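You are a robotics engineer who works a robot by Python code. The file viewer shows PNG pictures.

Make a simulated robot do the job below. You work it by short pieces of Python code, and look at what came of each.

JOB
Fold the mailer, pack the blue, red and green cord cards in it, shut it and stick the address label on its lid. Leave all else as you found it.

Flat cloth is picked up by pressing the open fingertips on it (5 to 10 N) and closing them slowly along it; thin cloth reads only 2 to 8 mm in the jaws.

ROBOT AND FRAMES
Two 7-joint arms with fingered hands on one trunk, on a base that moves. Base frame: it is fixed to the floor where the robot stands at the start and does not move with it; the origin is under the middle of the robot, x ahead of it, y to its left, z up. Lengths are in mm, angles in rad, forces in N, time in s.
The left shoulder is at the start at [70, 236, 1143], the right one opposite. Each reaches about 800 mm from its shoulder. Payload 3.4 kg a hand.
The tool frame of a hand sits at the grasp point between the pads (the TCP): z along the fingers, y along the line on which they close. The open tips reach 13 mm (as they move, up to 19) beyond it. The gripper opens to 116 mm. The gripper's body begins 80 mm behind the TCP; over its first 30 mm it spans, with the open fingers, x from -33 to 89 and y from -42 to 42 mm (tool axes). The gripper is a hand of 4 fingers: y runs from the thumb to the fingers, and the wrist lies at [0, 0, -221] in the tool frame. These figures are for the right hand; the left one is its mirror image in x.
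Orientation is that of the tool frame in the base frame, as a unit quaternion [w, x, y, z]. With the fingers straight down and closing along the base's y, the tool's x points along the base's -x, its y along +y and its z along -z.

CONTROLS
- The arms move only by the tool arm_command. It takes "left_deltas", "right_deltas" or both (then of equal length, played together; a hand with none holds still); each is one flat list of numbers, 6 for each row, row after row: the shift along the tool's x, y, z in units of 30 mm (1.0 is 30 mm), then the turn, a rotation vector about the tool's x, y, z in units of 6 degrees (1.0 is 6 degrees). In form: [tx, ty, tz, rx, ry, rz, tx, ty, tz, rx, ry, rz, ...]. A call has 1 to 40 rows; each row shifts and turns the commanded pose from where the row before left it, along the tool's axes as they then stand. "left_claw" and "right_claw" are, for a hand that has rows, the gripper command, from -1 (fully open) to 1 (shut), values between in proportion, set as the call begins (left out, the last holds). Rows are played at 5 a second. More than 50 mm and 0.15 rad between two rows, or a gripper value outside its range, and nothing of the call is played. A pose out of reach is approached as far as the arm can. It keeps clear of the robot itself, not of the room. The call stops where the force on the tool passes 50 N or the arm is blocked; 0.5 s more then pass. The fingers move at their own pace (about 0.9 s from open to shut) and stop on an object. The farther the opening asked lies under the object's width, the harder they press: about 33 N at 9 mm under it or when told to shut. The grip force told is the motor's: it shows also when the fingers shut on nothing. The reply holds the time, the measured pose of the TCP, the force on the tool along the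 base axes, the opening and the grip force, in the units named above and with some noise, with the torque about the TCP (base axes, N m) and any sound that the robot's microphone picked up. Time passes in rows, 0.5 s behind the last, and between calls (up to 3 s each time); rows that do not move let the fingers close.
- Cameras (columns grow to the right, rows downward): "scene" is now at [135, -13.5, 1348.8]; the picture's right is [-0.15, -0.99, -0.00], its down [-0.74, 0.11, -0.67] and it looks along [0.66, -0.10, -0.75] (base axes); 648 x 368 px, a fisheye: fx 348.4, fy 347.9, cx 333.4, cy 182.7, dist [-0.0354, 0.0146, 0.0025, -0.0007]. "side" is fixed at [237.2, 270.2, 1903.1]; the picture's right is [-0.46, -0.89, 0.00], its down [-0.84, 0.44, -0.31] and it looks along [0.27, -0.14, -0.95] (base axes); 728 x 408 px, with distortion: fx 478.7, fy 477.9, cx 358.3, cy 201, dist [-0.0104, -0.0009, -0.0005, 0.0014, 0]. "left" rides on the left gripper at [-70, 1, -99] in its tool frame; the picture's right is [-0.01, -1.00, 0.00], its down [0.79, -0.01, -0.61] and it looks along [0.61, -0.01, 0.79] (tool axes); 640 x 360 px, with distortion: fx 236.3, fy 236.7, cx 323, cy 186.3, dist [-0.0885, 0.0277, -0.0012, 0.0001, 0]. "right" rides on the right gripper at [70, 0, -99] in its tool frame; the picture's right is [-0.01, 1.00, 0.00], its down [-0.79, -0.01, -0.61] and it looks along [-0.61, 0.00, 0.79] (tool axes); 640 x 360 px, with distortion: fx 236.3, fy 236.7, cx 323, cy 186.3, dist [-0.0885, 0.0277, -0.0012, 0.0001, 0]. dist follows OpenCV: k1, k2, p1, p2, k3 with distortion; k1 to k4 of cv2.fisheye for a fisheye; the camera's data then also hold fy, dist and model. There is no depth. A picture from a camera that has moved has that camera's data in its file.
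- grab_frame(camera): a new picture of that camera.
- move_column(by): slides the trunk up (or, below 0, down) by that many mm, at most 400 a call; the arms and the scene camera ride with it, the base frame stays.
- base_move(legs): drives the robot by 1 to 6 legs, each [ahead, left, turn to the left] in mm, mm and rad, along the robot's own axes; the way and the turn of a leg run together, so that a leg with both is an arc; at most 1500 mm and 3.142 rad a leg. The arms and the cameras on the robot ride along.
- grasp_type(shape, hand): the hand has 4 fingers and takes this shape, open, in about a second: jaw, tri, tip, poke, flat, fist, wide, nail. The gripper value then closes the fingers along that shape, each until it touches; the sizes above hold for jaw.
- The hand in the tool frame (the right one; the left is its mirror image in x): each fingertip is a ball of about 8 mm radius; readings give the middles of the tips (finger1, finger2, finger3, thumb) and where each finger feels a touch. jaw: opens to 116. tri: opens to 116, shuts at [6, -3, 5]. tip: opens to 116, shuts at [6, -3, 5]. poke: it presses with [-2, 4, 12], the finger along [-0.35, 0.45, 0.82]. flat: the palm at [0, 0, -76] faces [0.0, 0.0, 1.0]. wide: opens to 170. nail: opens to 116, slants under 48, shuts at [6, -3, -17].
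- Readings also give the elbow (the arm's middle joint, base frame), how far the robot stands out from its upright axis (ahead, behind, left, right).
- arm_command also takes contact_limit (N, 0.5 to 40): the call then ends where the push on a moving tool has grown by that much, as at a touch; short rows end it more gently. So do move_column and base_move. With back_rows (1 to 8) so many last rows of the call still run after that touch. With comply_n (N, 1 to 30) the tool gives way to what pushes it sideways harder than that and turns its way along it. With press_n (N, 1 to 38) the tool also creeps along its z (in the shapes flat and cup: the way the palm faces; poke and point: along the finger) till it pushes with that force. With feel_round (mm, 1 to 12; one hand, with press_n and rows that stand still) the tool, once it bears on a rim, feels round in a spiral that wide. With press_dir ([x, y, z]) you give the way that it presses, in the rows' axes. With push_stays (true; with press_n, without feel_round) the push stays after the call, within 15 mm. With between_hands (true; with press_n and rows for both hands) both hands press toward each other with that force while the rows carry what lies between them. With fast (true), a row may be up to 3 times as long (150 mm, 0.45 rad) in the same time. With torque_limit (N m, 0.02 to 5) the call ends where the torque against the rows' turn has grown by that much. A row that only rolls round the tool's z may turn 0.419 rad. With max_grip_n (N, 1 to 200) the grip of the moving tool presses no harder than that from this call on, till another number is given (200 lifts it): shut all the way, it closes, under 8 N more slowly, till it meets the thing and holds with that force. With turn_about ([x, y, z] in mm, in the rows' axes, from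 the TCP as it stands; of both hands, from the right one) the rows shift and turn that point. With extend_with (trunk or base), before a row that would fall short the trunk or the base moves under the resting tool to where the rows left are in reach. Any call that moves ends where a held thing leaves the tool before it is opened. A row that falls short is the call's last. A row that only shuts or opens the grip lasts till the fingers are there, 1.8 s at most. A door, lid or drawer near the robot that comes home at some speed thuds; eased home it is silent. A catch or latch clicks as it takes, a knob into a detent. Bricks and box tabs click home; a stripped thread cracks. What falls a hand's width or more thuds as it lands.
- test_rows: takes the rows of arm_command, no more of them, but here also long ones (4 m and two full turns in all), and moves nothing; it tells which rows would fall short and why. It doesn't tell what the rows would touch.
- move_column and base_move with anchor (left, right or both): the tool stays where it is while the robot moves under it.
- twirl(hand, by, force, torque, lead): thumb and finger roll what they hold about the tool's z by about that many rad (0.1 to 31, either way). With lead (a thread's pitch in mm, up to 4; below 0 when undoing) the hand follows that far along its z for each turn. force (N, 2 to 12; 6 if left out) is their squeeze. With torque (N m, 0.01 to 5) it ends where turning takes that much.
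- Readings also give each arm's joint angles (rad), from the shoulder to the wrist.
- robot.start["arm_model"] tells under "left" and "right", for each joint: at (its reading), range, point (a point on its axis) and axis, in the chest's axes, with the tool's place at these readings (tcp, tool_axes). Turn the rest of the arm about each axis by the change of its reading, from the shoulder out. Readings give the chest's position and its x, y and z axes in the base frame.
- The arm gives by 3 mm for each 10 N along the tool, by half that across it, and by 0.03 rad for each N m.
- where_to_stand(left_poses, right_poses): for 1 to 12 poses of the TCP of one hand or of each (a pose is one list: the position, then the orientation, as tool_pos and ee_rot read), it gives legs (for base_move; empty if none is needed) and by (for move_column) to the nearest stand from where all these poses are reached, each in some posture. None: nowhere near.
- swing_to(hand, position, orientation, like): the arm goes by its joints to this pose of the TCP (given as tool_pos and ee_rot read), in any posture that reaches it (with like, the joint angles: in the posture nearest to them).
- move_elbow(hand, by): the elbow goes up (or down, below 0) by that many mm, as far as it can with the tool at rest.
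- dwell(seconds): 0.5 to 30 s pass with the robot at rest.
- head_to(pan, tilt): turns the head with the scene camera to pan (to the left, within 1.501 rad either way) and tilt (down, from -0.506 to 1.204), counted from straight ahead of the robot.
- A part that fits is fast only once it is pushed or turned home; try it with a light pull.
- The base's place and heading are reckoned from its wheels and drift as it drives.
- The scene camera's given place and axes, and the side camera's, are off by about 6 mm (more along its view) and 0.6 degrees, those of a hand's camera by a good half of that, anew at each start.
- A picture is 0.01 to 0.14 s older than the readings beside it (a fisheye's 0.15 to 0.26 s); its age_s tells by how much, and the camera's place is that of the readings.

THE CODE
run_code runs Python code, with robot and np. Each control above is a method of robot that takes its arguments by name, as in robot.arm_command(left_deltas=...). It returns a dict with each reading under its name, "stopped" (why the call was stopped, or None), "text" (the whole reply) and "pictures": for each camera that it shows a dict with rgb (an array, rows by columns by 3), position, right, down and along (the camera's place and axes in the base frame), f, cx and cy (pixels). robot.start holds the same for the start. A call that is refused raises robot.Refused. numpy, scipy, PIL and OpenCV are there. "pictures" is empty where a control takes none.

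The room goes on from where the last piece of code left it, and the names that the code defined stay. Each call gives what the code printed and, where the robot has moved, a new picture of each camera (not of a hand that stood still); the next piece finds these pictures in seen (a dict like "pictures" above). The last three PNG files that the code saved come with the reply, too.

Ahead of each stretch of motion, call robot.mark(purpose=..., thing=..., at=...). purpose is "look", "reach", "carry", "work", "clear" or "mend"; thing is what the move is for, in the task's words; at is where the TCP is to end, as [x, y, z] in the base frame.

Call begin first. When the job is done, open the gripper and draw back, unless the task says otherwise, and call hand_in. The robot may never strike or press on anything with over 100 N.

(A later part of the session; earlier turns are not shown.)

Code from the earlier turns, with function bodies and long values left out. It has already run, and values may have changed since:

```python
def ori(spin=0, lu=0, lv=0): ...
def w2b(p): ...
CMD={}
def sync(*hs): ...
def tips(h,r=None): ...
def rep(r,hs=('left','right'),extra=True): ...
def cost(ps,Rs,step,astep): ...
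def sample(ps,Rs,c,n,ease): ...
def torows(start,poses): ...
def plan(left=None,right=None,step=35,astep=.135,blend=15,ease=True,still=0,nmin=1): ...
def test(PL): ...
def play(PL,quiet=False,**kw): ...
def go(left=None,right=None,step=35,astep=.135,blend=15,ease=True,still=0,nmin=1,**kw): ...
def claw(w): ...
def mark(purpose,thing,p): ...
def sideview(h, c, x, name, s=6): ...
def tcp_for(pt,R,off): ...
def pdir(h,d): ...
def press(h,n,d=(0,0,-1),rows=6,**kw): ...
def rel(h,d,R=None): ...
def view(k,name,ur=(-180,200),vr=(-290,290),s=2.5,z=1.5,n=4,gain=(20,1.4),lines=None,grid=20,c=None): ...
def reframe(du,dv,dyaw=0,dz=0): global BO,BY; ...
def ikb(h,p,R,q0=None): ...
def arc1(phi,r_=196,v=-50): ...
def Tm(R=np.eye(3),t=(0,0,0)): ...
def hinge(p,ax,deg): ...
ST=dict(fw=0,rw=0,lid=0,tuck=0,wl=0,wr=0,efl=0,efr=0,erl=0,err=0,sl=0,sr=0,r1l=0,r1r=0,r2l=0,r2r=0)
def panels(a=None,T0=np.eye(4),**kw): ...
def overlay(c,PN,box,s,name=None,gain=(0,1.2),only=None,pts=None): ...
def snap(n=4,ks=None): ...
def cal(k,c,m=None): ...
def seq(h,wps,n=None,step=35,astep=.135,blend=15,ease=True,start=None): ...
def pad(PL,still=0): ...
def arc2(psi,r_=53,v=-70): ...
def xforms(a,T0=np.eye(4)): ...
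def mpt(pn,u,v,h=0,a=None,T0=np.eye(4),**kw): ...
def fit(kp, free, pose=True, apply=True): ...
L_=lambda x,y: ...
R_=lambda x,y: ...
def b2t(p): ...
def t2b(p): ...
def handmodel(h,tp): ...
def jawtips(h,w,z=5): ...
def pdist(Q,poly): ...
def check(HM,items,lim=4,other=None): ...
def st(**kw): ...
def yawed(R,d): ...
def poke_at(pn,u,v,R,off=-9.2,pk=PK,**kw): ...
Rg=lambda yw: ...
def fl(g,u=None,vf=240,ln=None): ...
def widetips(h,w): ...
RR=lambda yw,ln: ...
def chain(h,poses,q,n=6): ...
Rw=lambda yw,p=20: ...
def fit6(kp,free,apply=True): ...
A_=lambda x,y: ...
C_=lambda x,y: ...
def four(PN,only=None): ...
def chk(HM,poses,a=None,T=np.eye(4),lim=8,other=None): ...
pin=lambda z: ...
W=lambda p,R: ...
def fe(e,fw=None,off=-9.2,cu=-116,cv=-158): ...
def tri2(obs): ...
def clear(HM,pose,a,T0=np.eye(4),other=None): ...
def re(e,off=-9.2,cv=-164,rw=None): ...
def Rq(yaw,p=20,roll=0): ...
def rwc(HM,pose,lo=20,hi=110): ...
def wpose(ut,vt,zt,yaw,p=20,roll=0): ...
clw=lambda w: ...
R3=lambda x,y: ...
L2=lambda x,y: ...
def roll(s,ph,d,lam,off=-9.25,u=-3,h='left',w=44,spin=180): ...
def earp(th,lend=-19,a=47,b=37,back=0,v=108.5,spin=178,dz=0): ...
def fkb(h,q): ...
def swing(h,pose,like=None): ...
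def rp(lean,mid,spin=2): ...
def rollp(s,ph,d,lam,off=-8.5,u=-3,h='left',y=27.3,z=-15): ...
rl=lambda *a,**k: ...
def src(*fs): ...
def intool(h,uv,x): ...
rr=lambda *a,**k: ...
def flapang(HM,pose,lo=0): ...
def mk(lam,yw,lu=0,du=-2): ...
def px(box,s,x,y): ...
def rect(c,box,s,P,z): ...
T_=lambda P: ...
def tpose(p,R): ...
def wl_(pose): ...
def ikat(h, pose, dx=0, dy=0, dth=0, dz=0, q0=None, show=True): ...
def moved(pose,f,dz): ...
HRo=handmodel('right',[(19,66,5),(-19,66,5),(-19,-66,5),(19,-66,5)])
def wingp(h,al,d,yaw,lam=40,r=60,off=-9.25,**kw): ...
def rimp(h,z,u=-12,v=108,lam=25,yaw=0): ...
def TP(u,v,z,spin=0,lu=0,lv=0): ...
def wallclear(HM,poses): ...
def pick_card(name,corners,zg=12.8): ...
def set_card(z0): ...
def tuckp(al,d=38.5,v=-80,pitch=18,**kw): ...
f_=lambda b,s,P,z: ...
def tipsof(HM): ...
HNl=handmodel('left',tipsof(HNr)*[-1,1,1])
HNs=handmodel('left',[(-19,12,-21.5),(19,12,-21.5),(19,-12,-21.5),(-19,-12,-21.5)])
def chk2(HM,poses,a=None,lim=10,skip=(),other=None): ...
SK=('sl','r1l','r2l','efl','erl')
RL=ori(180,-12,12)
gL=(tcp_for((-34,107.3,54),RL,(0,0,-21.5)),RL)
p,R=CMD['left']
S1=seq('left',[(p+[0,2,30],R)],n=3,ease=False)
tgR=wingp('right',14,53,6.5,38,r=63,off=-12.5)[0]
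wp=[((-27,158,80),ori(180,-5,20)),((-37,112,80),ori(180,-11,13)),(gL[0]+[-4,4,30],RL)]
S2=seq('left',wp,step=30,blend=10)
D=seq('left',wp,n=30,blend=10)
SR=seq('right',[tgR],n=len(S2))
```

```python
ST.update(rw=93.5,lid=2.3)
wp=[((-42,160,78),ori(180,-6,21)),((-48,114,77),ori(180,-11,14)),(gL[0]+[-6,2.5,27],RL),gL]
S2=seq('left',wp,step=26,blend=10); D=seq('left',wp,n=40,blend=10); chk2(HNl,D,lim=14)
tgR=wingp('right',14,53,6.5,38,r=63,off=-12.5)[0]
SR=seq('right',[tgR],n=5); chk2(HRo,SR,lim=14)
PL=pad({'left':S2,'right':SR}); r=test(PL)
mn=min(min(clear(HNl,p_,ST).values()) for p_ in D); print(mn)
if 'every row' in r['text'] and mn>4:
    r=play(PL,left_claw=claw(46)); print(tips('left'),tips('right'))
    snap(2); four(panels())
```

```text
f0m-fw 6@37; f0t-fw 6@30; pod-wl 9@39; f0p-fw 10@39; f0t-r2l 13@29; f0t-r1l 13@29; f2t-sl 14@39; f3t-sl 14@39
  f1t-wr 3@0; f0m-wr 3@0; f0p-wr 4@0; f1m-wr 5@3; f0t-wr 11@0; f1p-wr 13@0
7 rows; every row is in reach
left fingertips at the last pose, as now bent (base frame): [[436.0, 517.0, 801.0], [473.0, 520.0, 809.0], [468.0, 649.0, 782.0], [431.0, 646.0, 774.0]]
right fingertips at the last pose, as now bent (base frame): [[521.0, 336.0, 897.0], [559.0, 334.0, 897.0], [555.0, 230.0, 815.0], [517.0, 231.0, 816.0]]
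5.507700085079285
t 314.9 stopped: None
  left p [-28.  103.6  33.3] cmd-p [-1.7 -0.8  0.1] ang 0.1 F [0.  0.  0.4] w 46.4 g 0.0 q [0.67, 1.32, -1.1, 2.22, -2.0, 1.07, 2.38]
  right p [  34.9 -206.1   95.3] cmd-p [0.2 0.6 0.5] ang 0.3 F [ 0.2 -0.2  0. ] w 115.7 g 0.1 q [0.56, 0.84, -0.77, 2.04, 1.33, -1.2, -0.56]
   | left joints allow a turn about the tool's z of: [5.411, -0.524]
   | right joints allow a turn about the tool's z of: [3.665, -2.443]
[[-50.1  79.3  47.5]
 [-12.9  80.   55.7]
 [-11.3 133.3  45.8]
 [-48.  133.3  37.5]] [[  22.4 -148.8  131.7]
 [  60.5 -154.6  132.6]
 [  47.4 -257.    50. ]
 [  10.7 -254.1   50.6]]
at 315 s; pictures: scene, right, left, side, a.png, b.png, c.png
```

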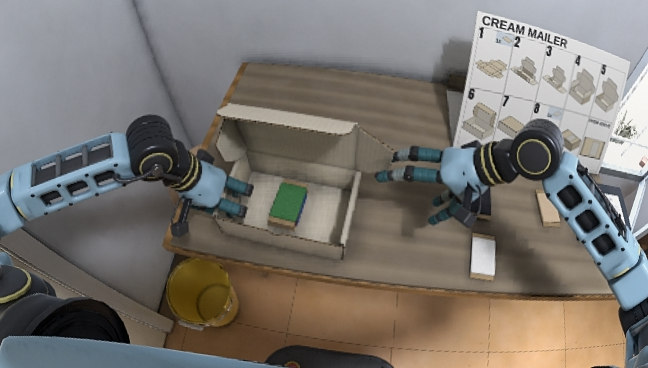

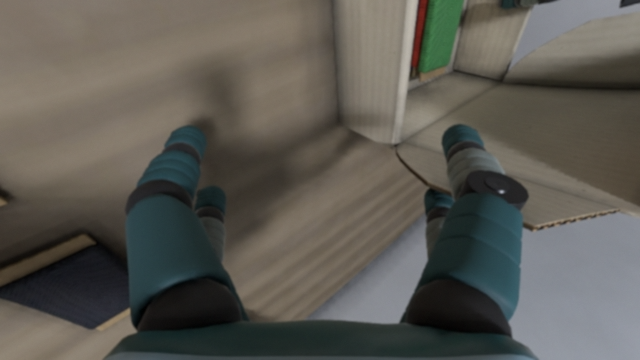

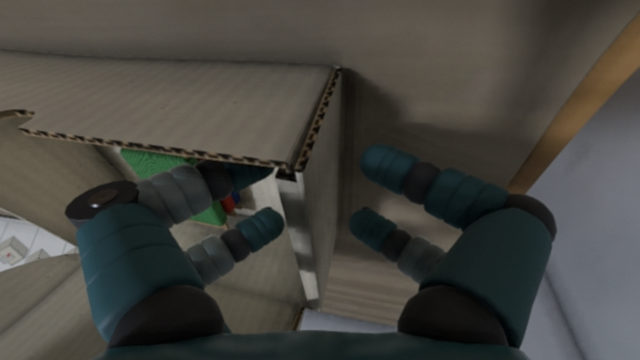

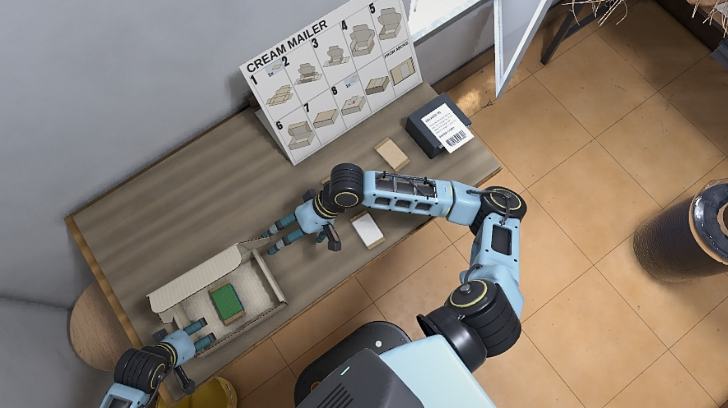

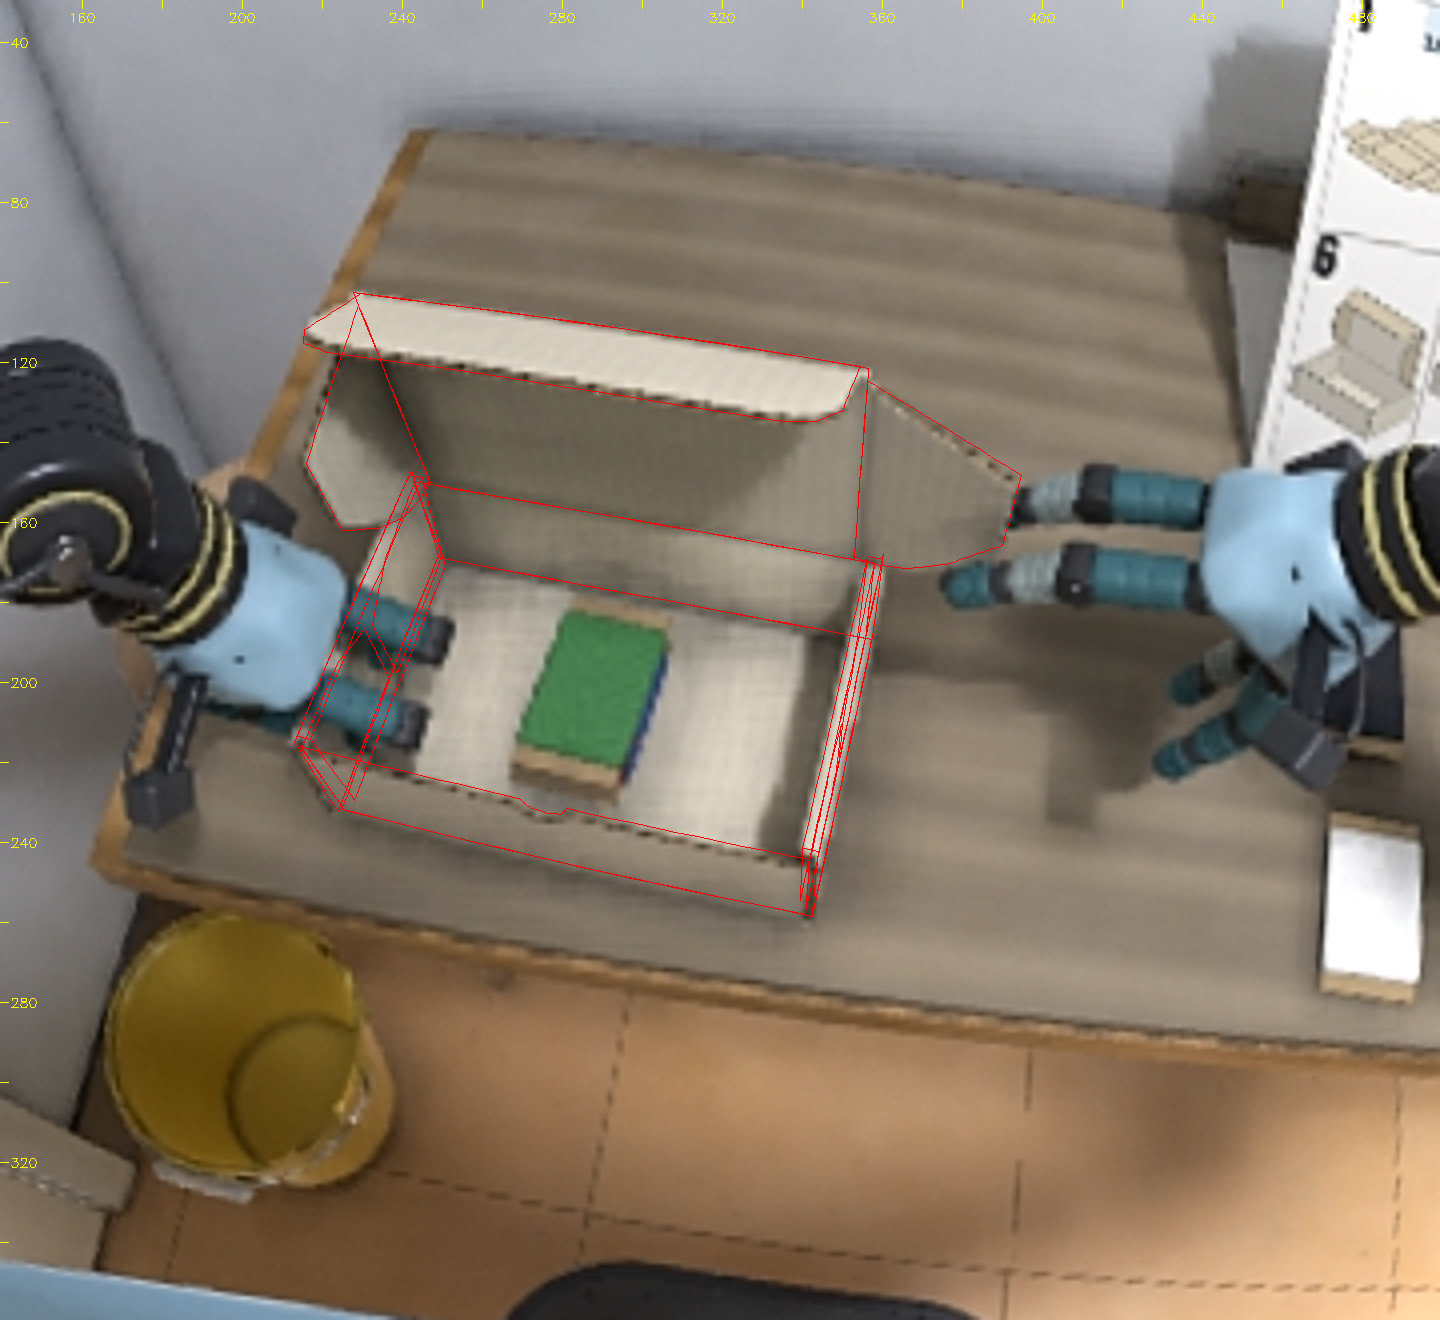

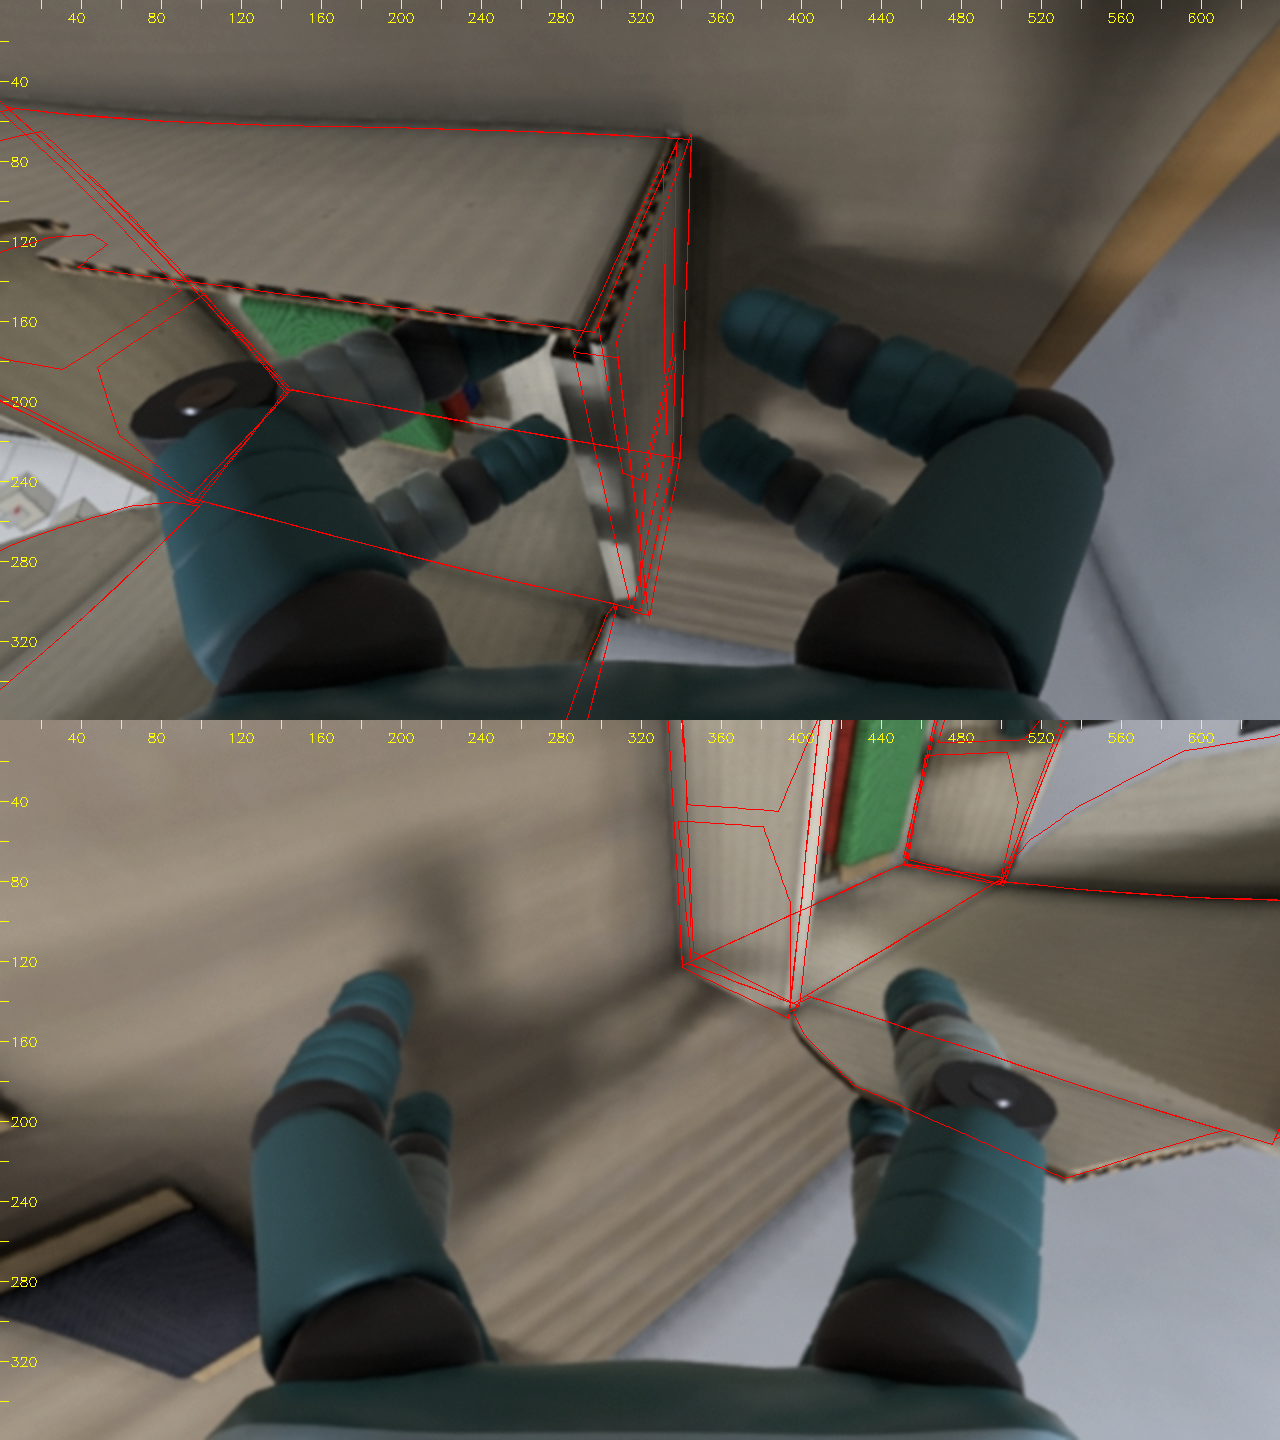

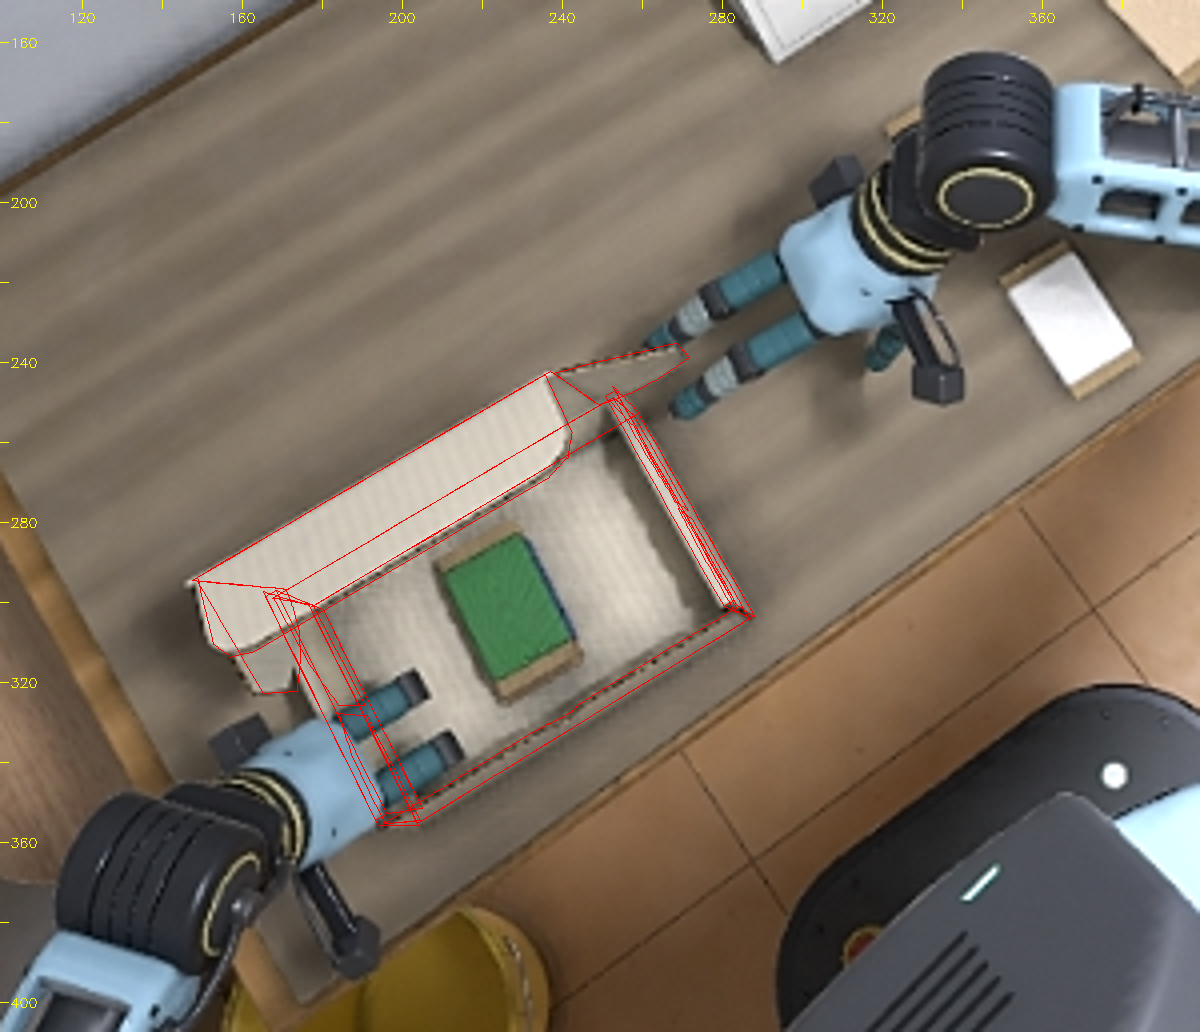

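```python
mark('work','mailer: hold it down by its left wall',gL[0])
r=play({'left':[CMD['left']]},left_claw=1,max_grip_n=28)
print(tips('left'))
r=press('left',20,rows=4,push_stays=True); print(tips('left'))
snap(2); four(panels())
```

```text
t 316.9 stopped: None
  left p [-28.  103.6  32.8] cmd-p [-1.7 -0.8  0.6] ang 0.1 F [ 0.   0.5 -0.9] w 4.6 g 28.0 q [0.67, 1.32, -1.1, 2.22, -2.0, 1.07, 2.39]
   | left_mean force: [0.03, 0.06, 0.16]
   | left_touch: [[-18.9, 6.2, -19.4], [19.2, 5.3, -19.0], [18.9, -3.7, -16.8], [-19.5, -4.6, -16.7]]
   | right_mean force: [0.07, -0.03, -0.14]
   | left joints allow a turn about the tool's z of: [5.411, -0.524]
[[-49.8  95.7  47.4]
 [-13.3  95.2  56.4]
 [-12.3 117.8  51.5]
 [-49.7 116.1  44.5]]
t 317.8 stopped: None
  left p [-29.4 102.9  29.2] cmd-p [-0.2 -0.1  4.2] ang 0.4 F [-0.8  0.7 21.9] w 5.3 g 28.5 q [0.66, 1.32, -1.11, 2.22, -2.01, 1.07, 2.38]
   | left_mean force: [0.06, 1.14, 13.36]
   | left_still pressing with: 20
   | left_touch: [[-19.0, 8.0, -19.1], [18.9, 7.1, -19.1], [19.5, -4.4, -16.2], [-18.3, -3.4, -15.4]]
   | right_mean force: [0.18, -0.07, -0.13]
   | left joints allow a turn about the tool's z of: [5.411, -0.524]
[[-52.3  95.7  45.5]
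 [-14.9  95.5  52.5]
 [-14.4 115.5  51. ]
 [-51.2 114.3  42. ]]
at 318 s; pictures: scene, left, side, a.png, b.png, c.png
```

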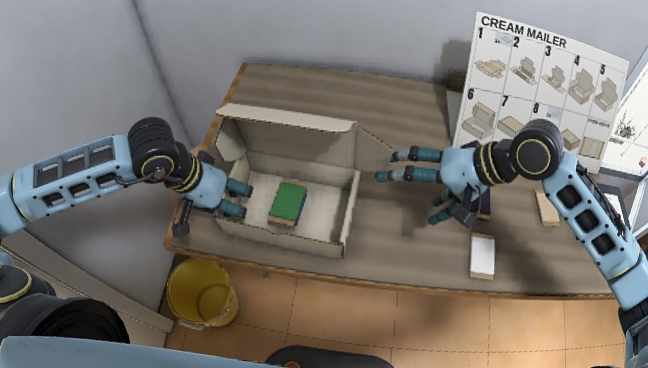

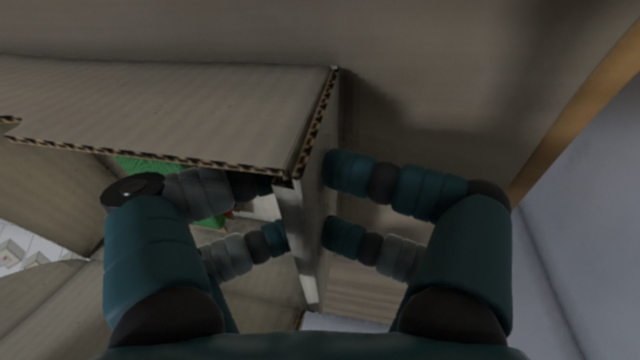

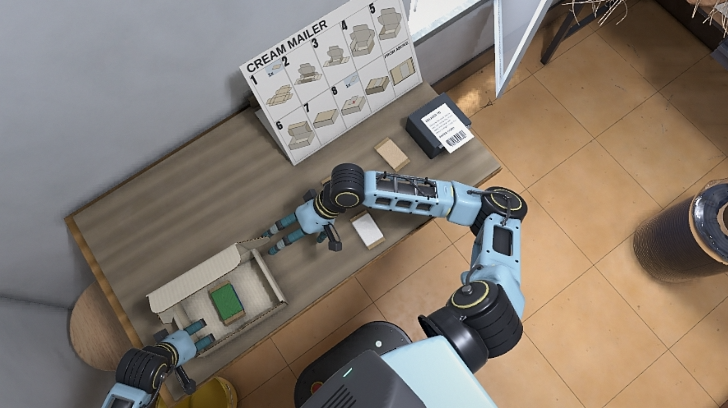

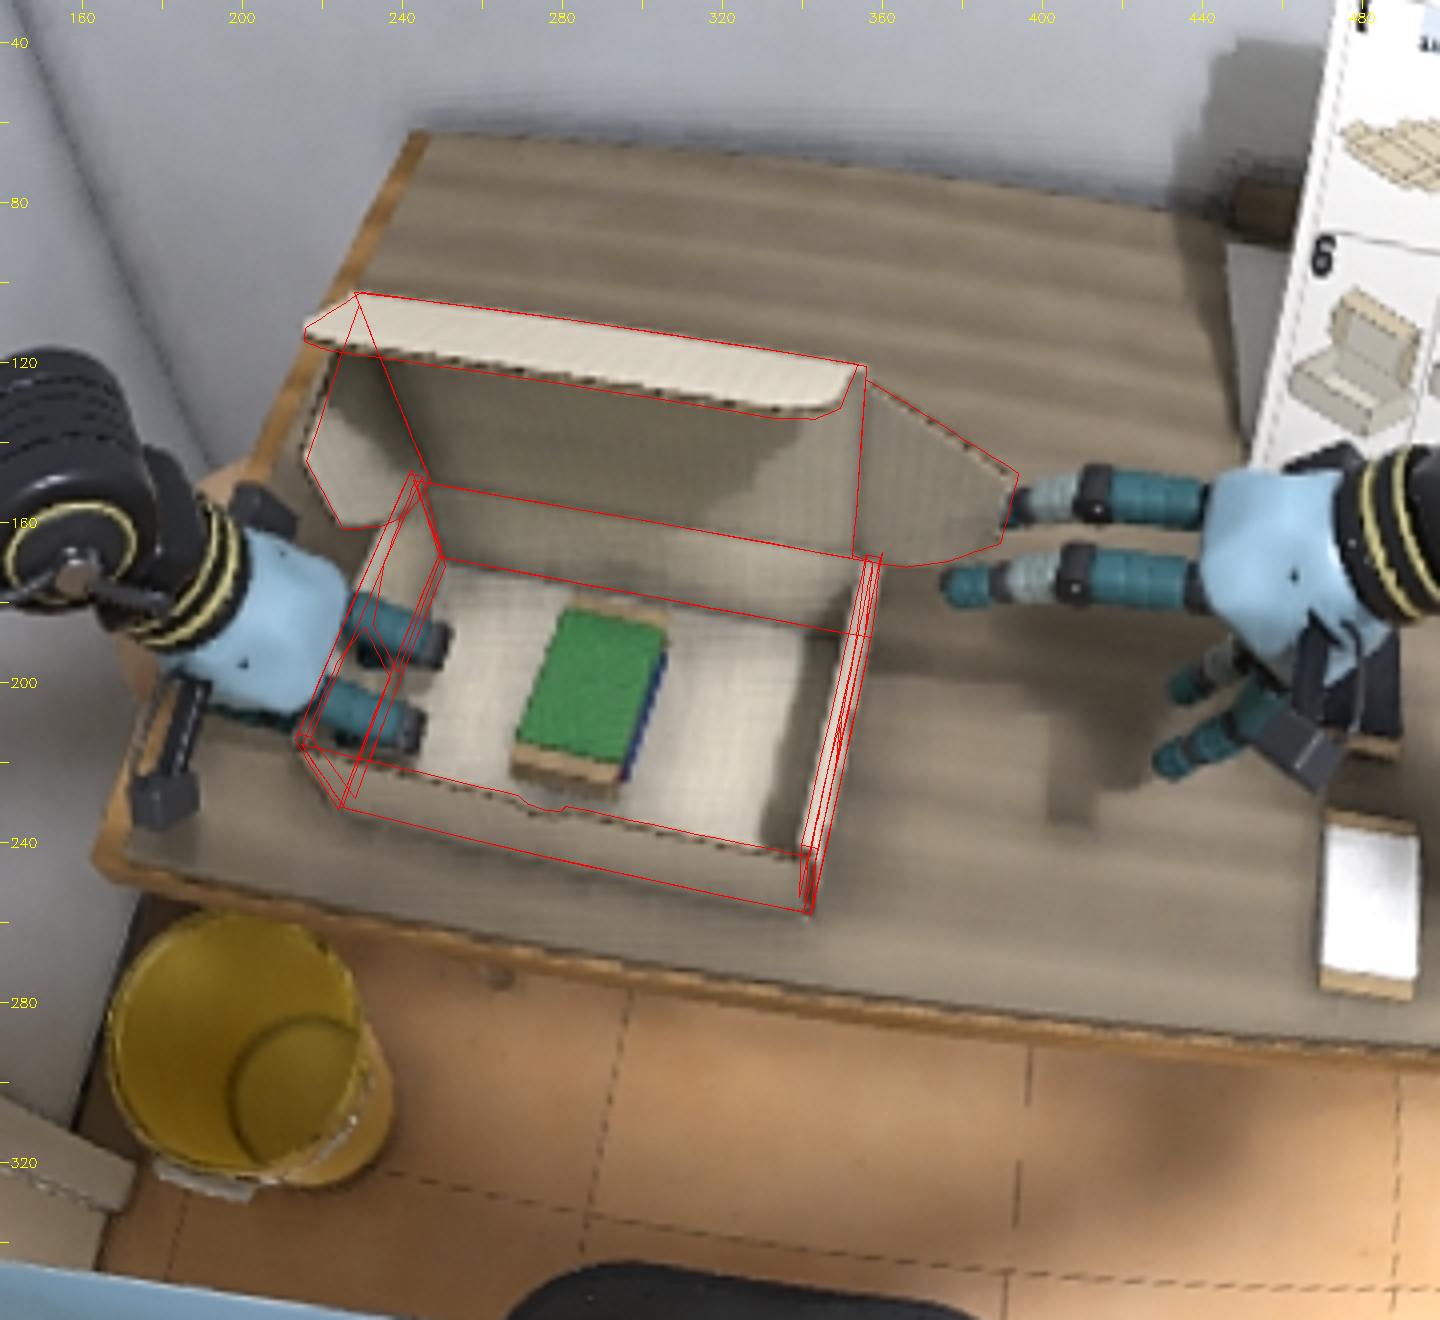

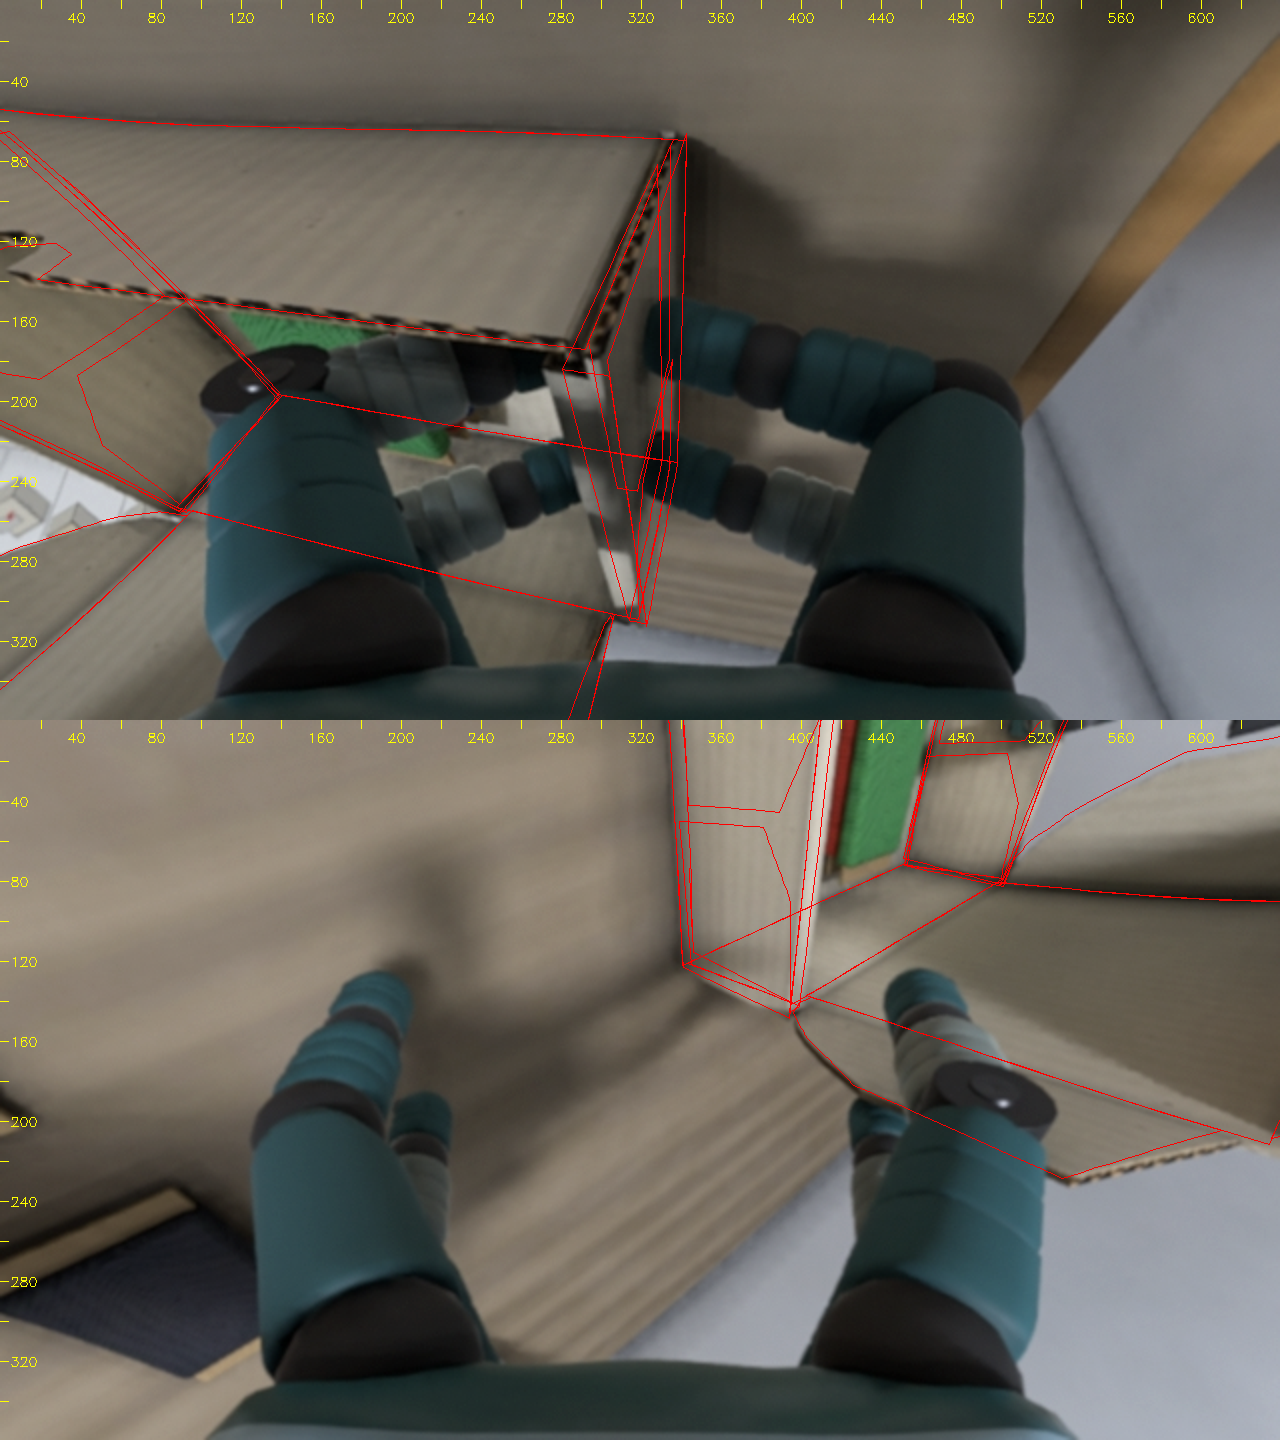

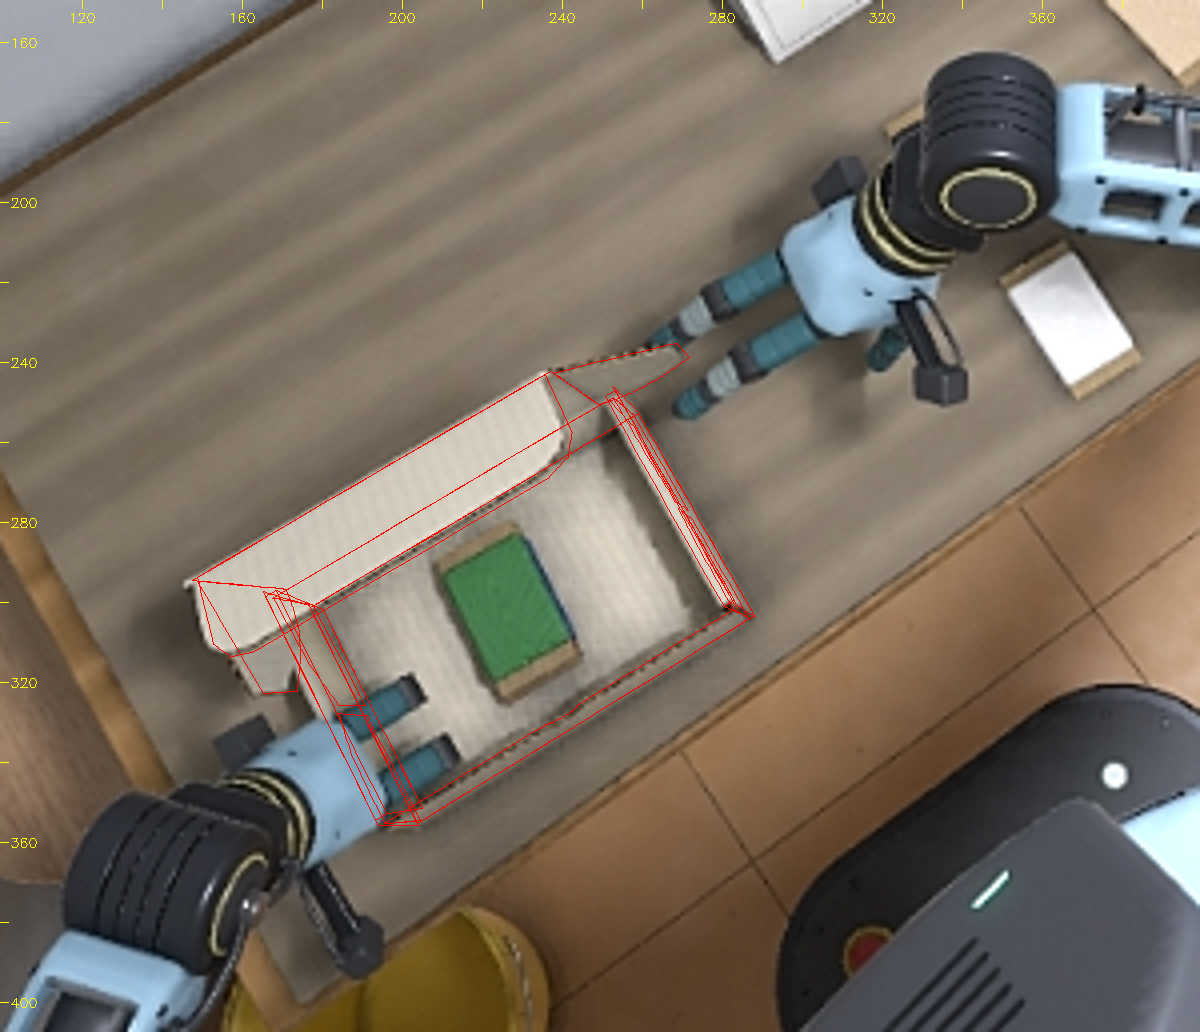

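```python
W1=[(18,53,6.5,38,93.5,3),(35,53,6,38,94,6),(55,52,6,38.5,94,8),(78,51,8,39,94,7)]
Sw=seq('right',[wingp('right',a,d,y,l,r=63,rw=x,lid=z)[0] for a,d,y,l,x,z in W1],step=17,blend=3); r=test({'right':Sw})
if 'every row' in r['text']:
    mark('work',"mailer: crease the lid's right wing",wingp('right',172,50,28,32,r=62,rw=83,lid=0)[0][0])
    r=play({'right':Sw}); rep(r,('left',),False); print(tips('right'))
    snap(2); four(panels(wr=78,rw=94,lid=7))
```

```text
6 rows; every row is in reach
right fingertips at the last pose, as now bent (base frame): [[466.0, 367.0, 886.0], [504.0, 364.0, 887.0], [497.0, 263.0, 803.0], [459.0, 264.0, 804.0]]
t 319.6 stopped: None
  right p [ -19.3 -170.3   85.9] cmd-p [ 0.5  0.9 -1. ] ang 0.1 F [ 1.4 -1.4  1.3] w 115.2 g 0.0 q [0.47, 0.83, -0.83, 2.21, 1.15, -1.14, -0.36]
   | left_still pressing with: 20
   | left_touch: [[-18.6, 6.0, -19.6], [19.3, 5.9, -19.6], [18.2, -4.1, -17.4], [-18.8, -5.0, -16.0]]
   | right_touch: [-, [-13.9, 72.0, 10.1], -, -]
   | right joints allow a turn about the tool's z of: [4.014, -2.793]
t 319.6 stopped: None
  left p [-29.4 103.   29.1] cmd-p [-0.  -0.1  0.1] ang 0.5 F [-0.4  1.8 19. ] w 5.4 g 28.2 q [0.66, 1.32, -1.11, 2.22, -2.01, 1.07, 2.37]
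[[ -30.4 -113.5  123.4]
 [   6.9 -120.4  123.2]
 [  -8.  -220.6   39.6]
 [ -44.7 -216.8   40.2]]
at 320 s; pictures: scene, right, side, a.png, b.png, c.png
```

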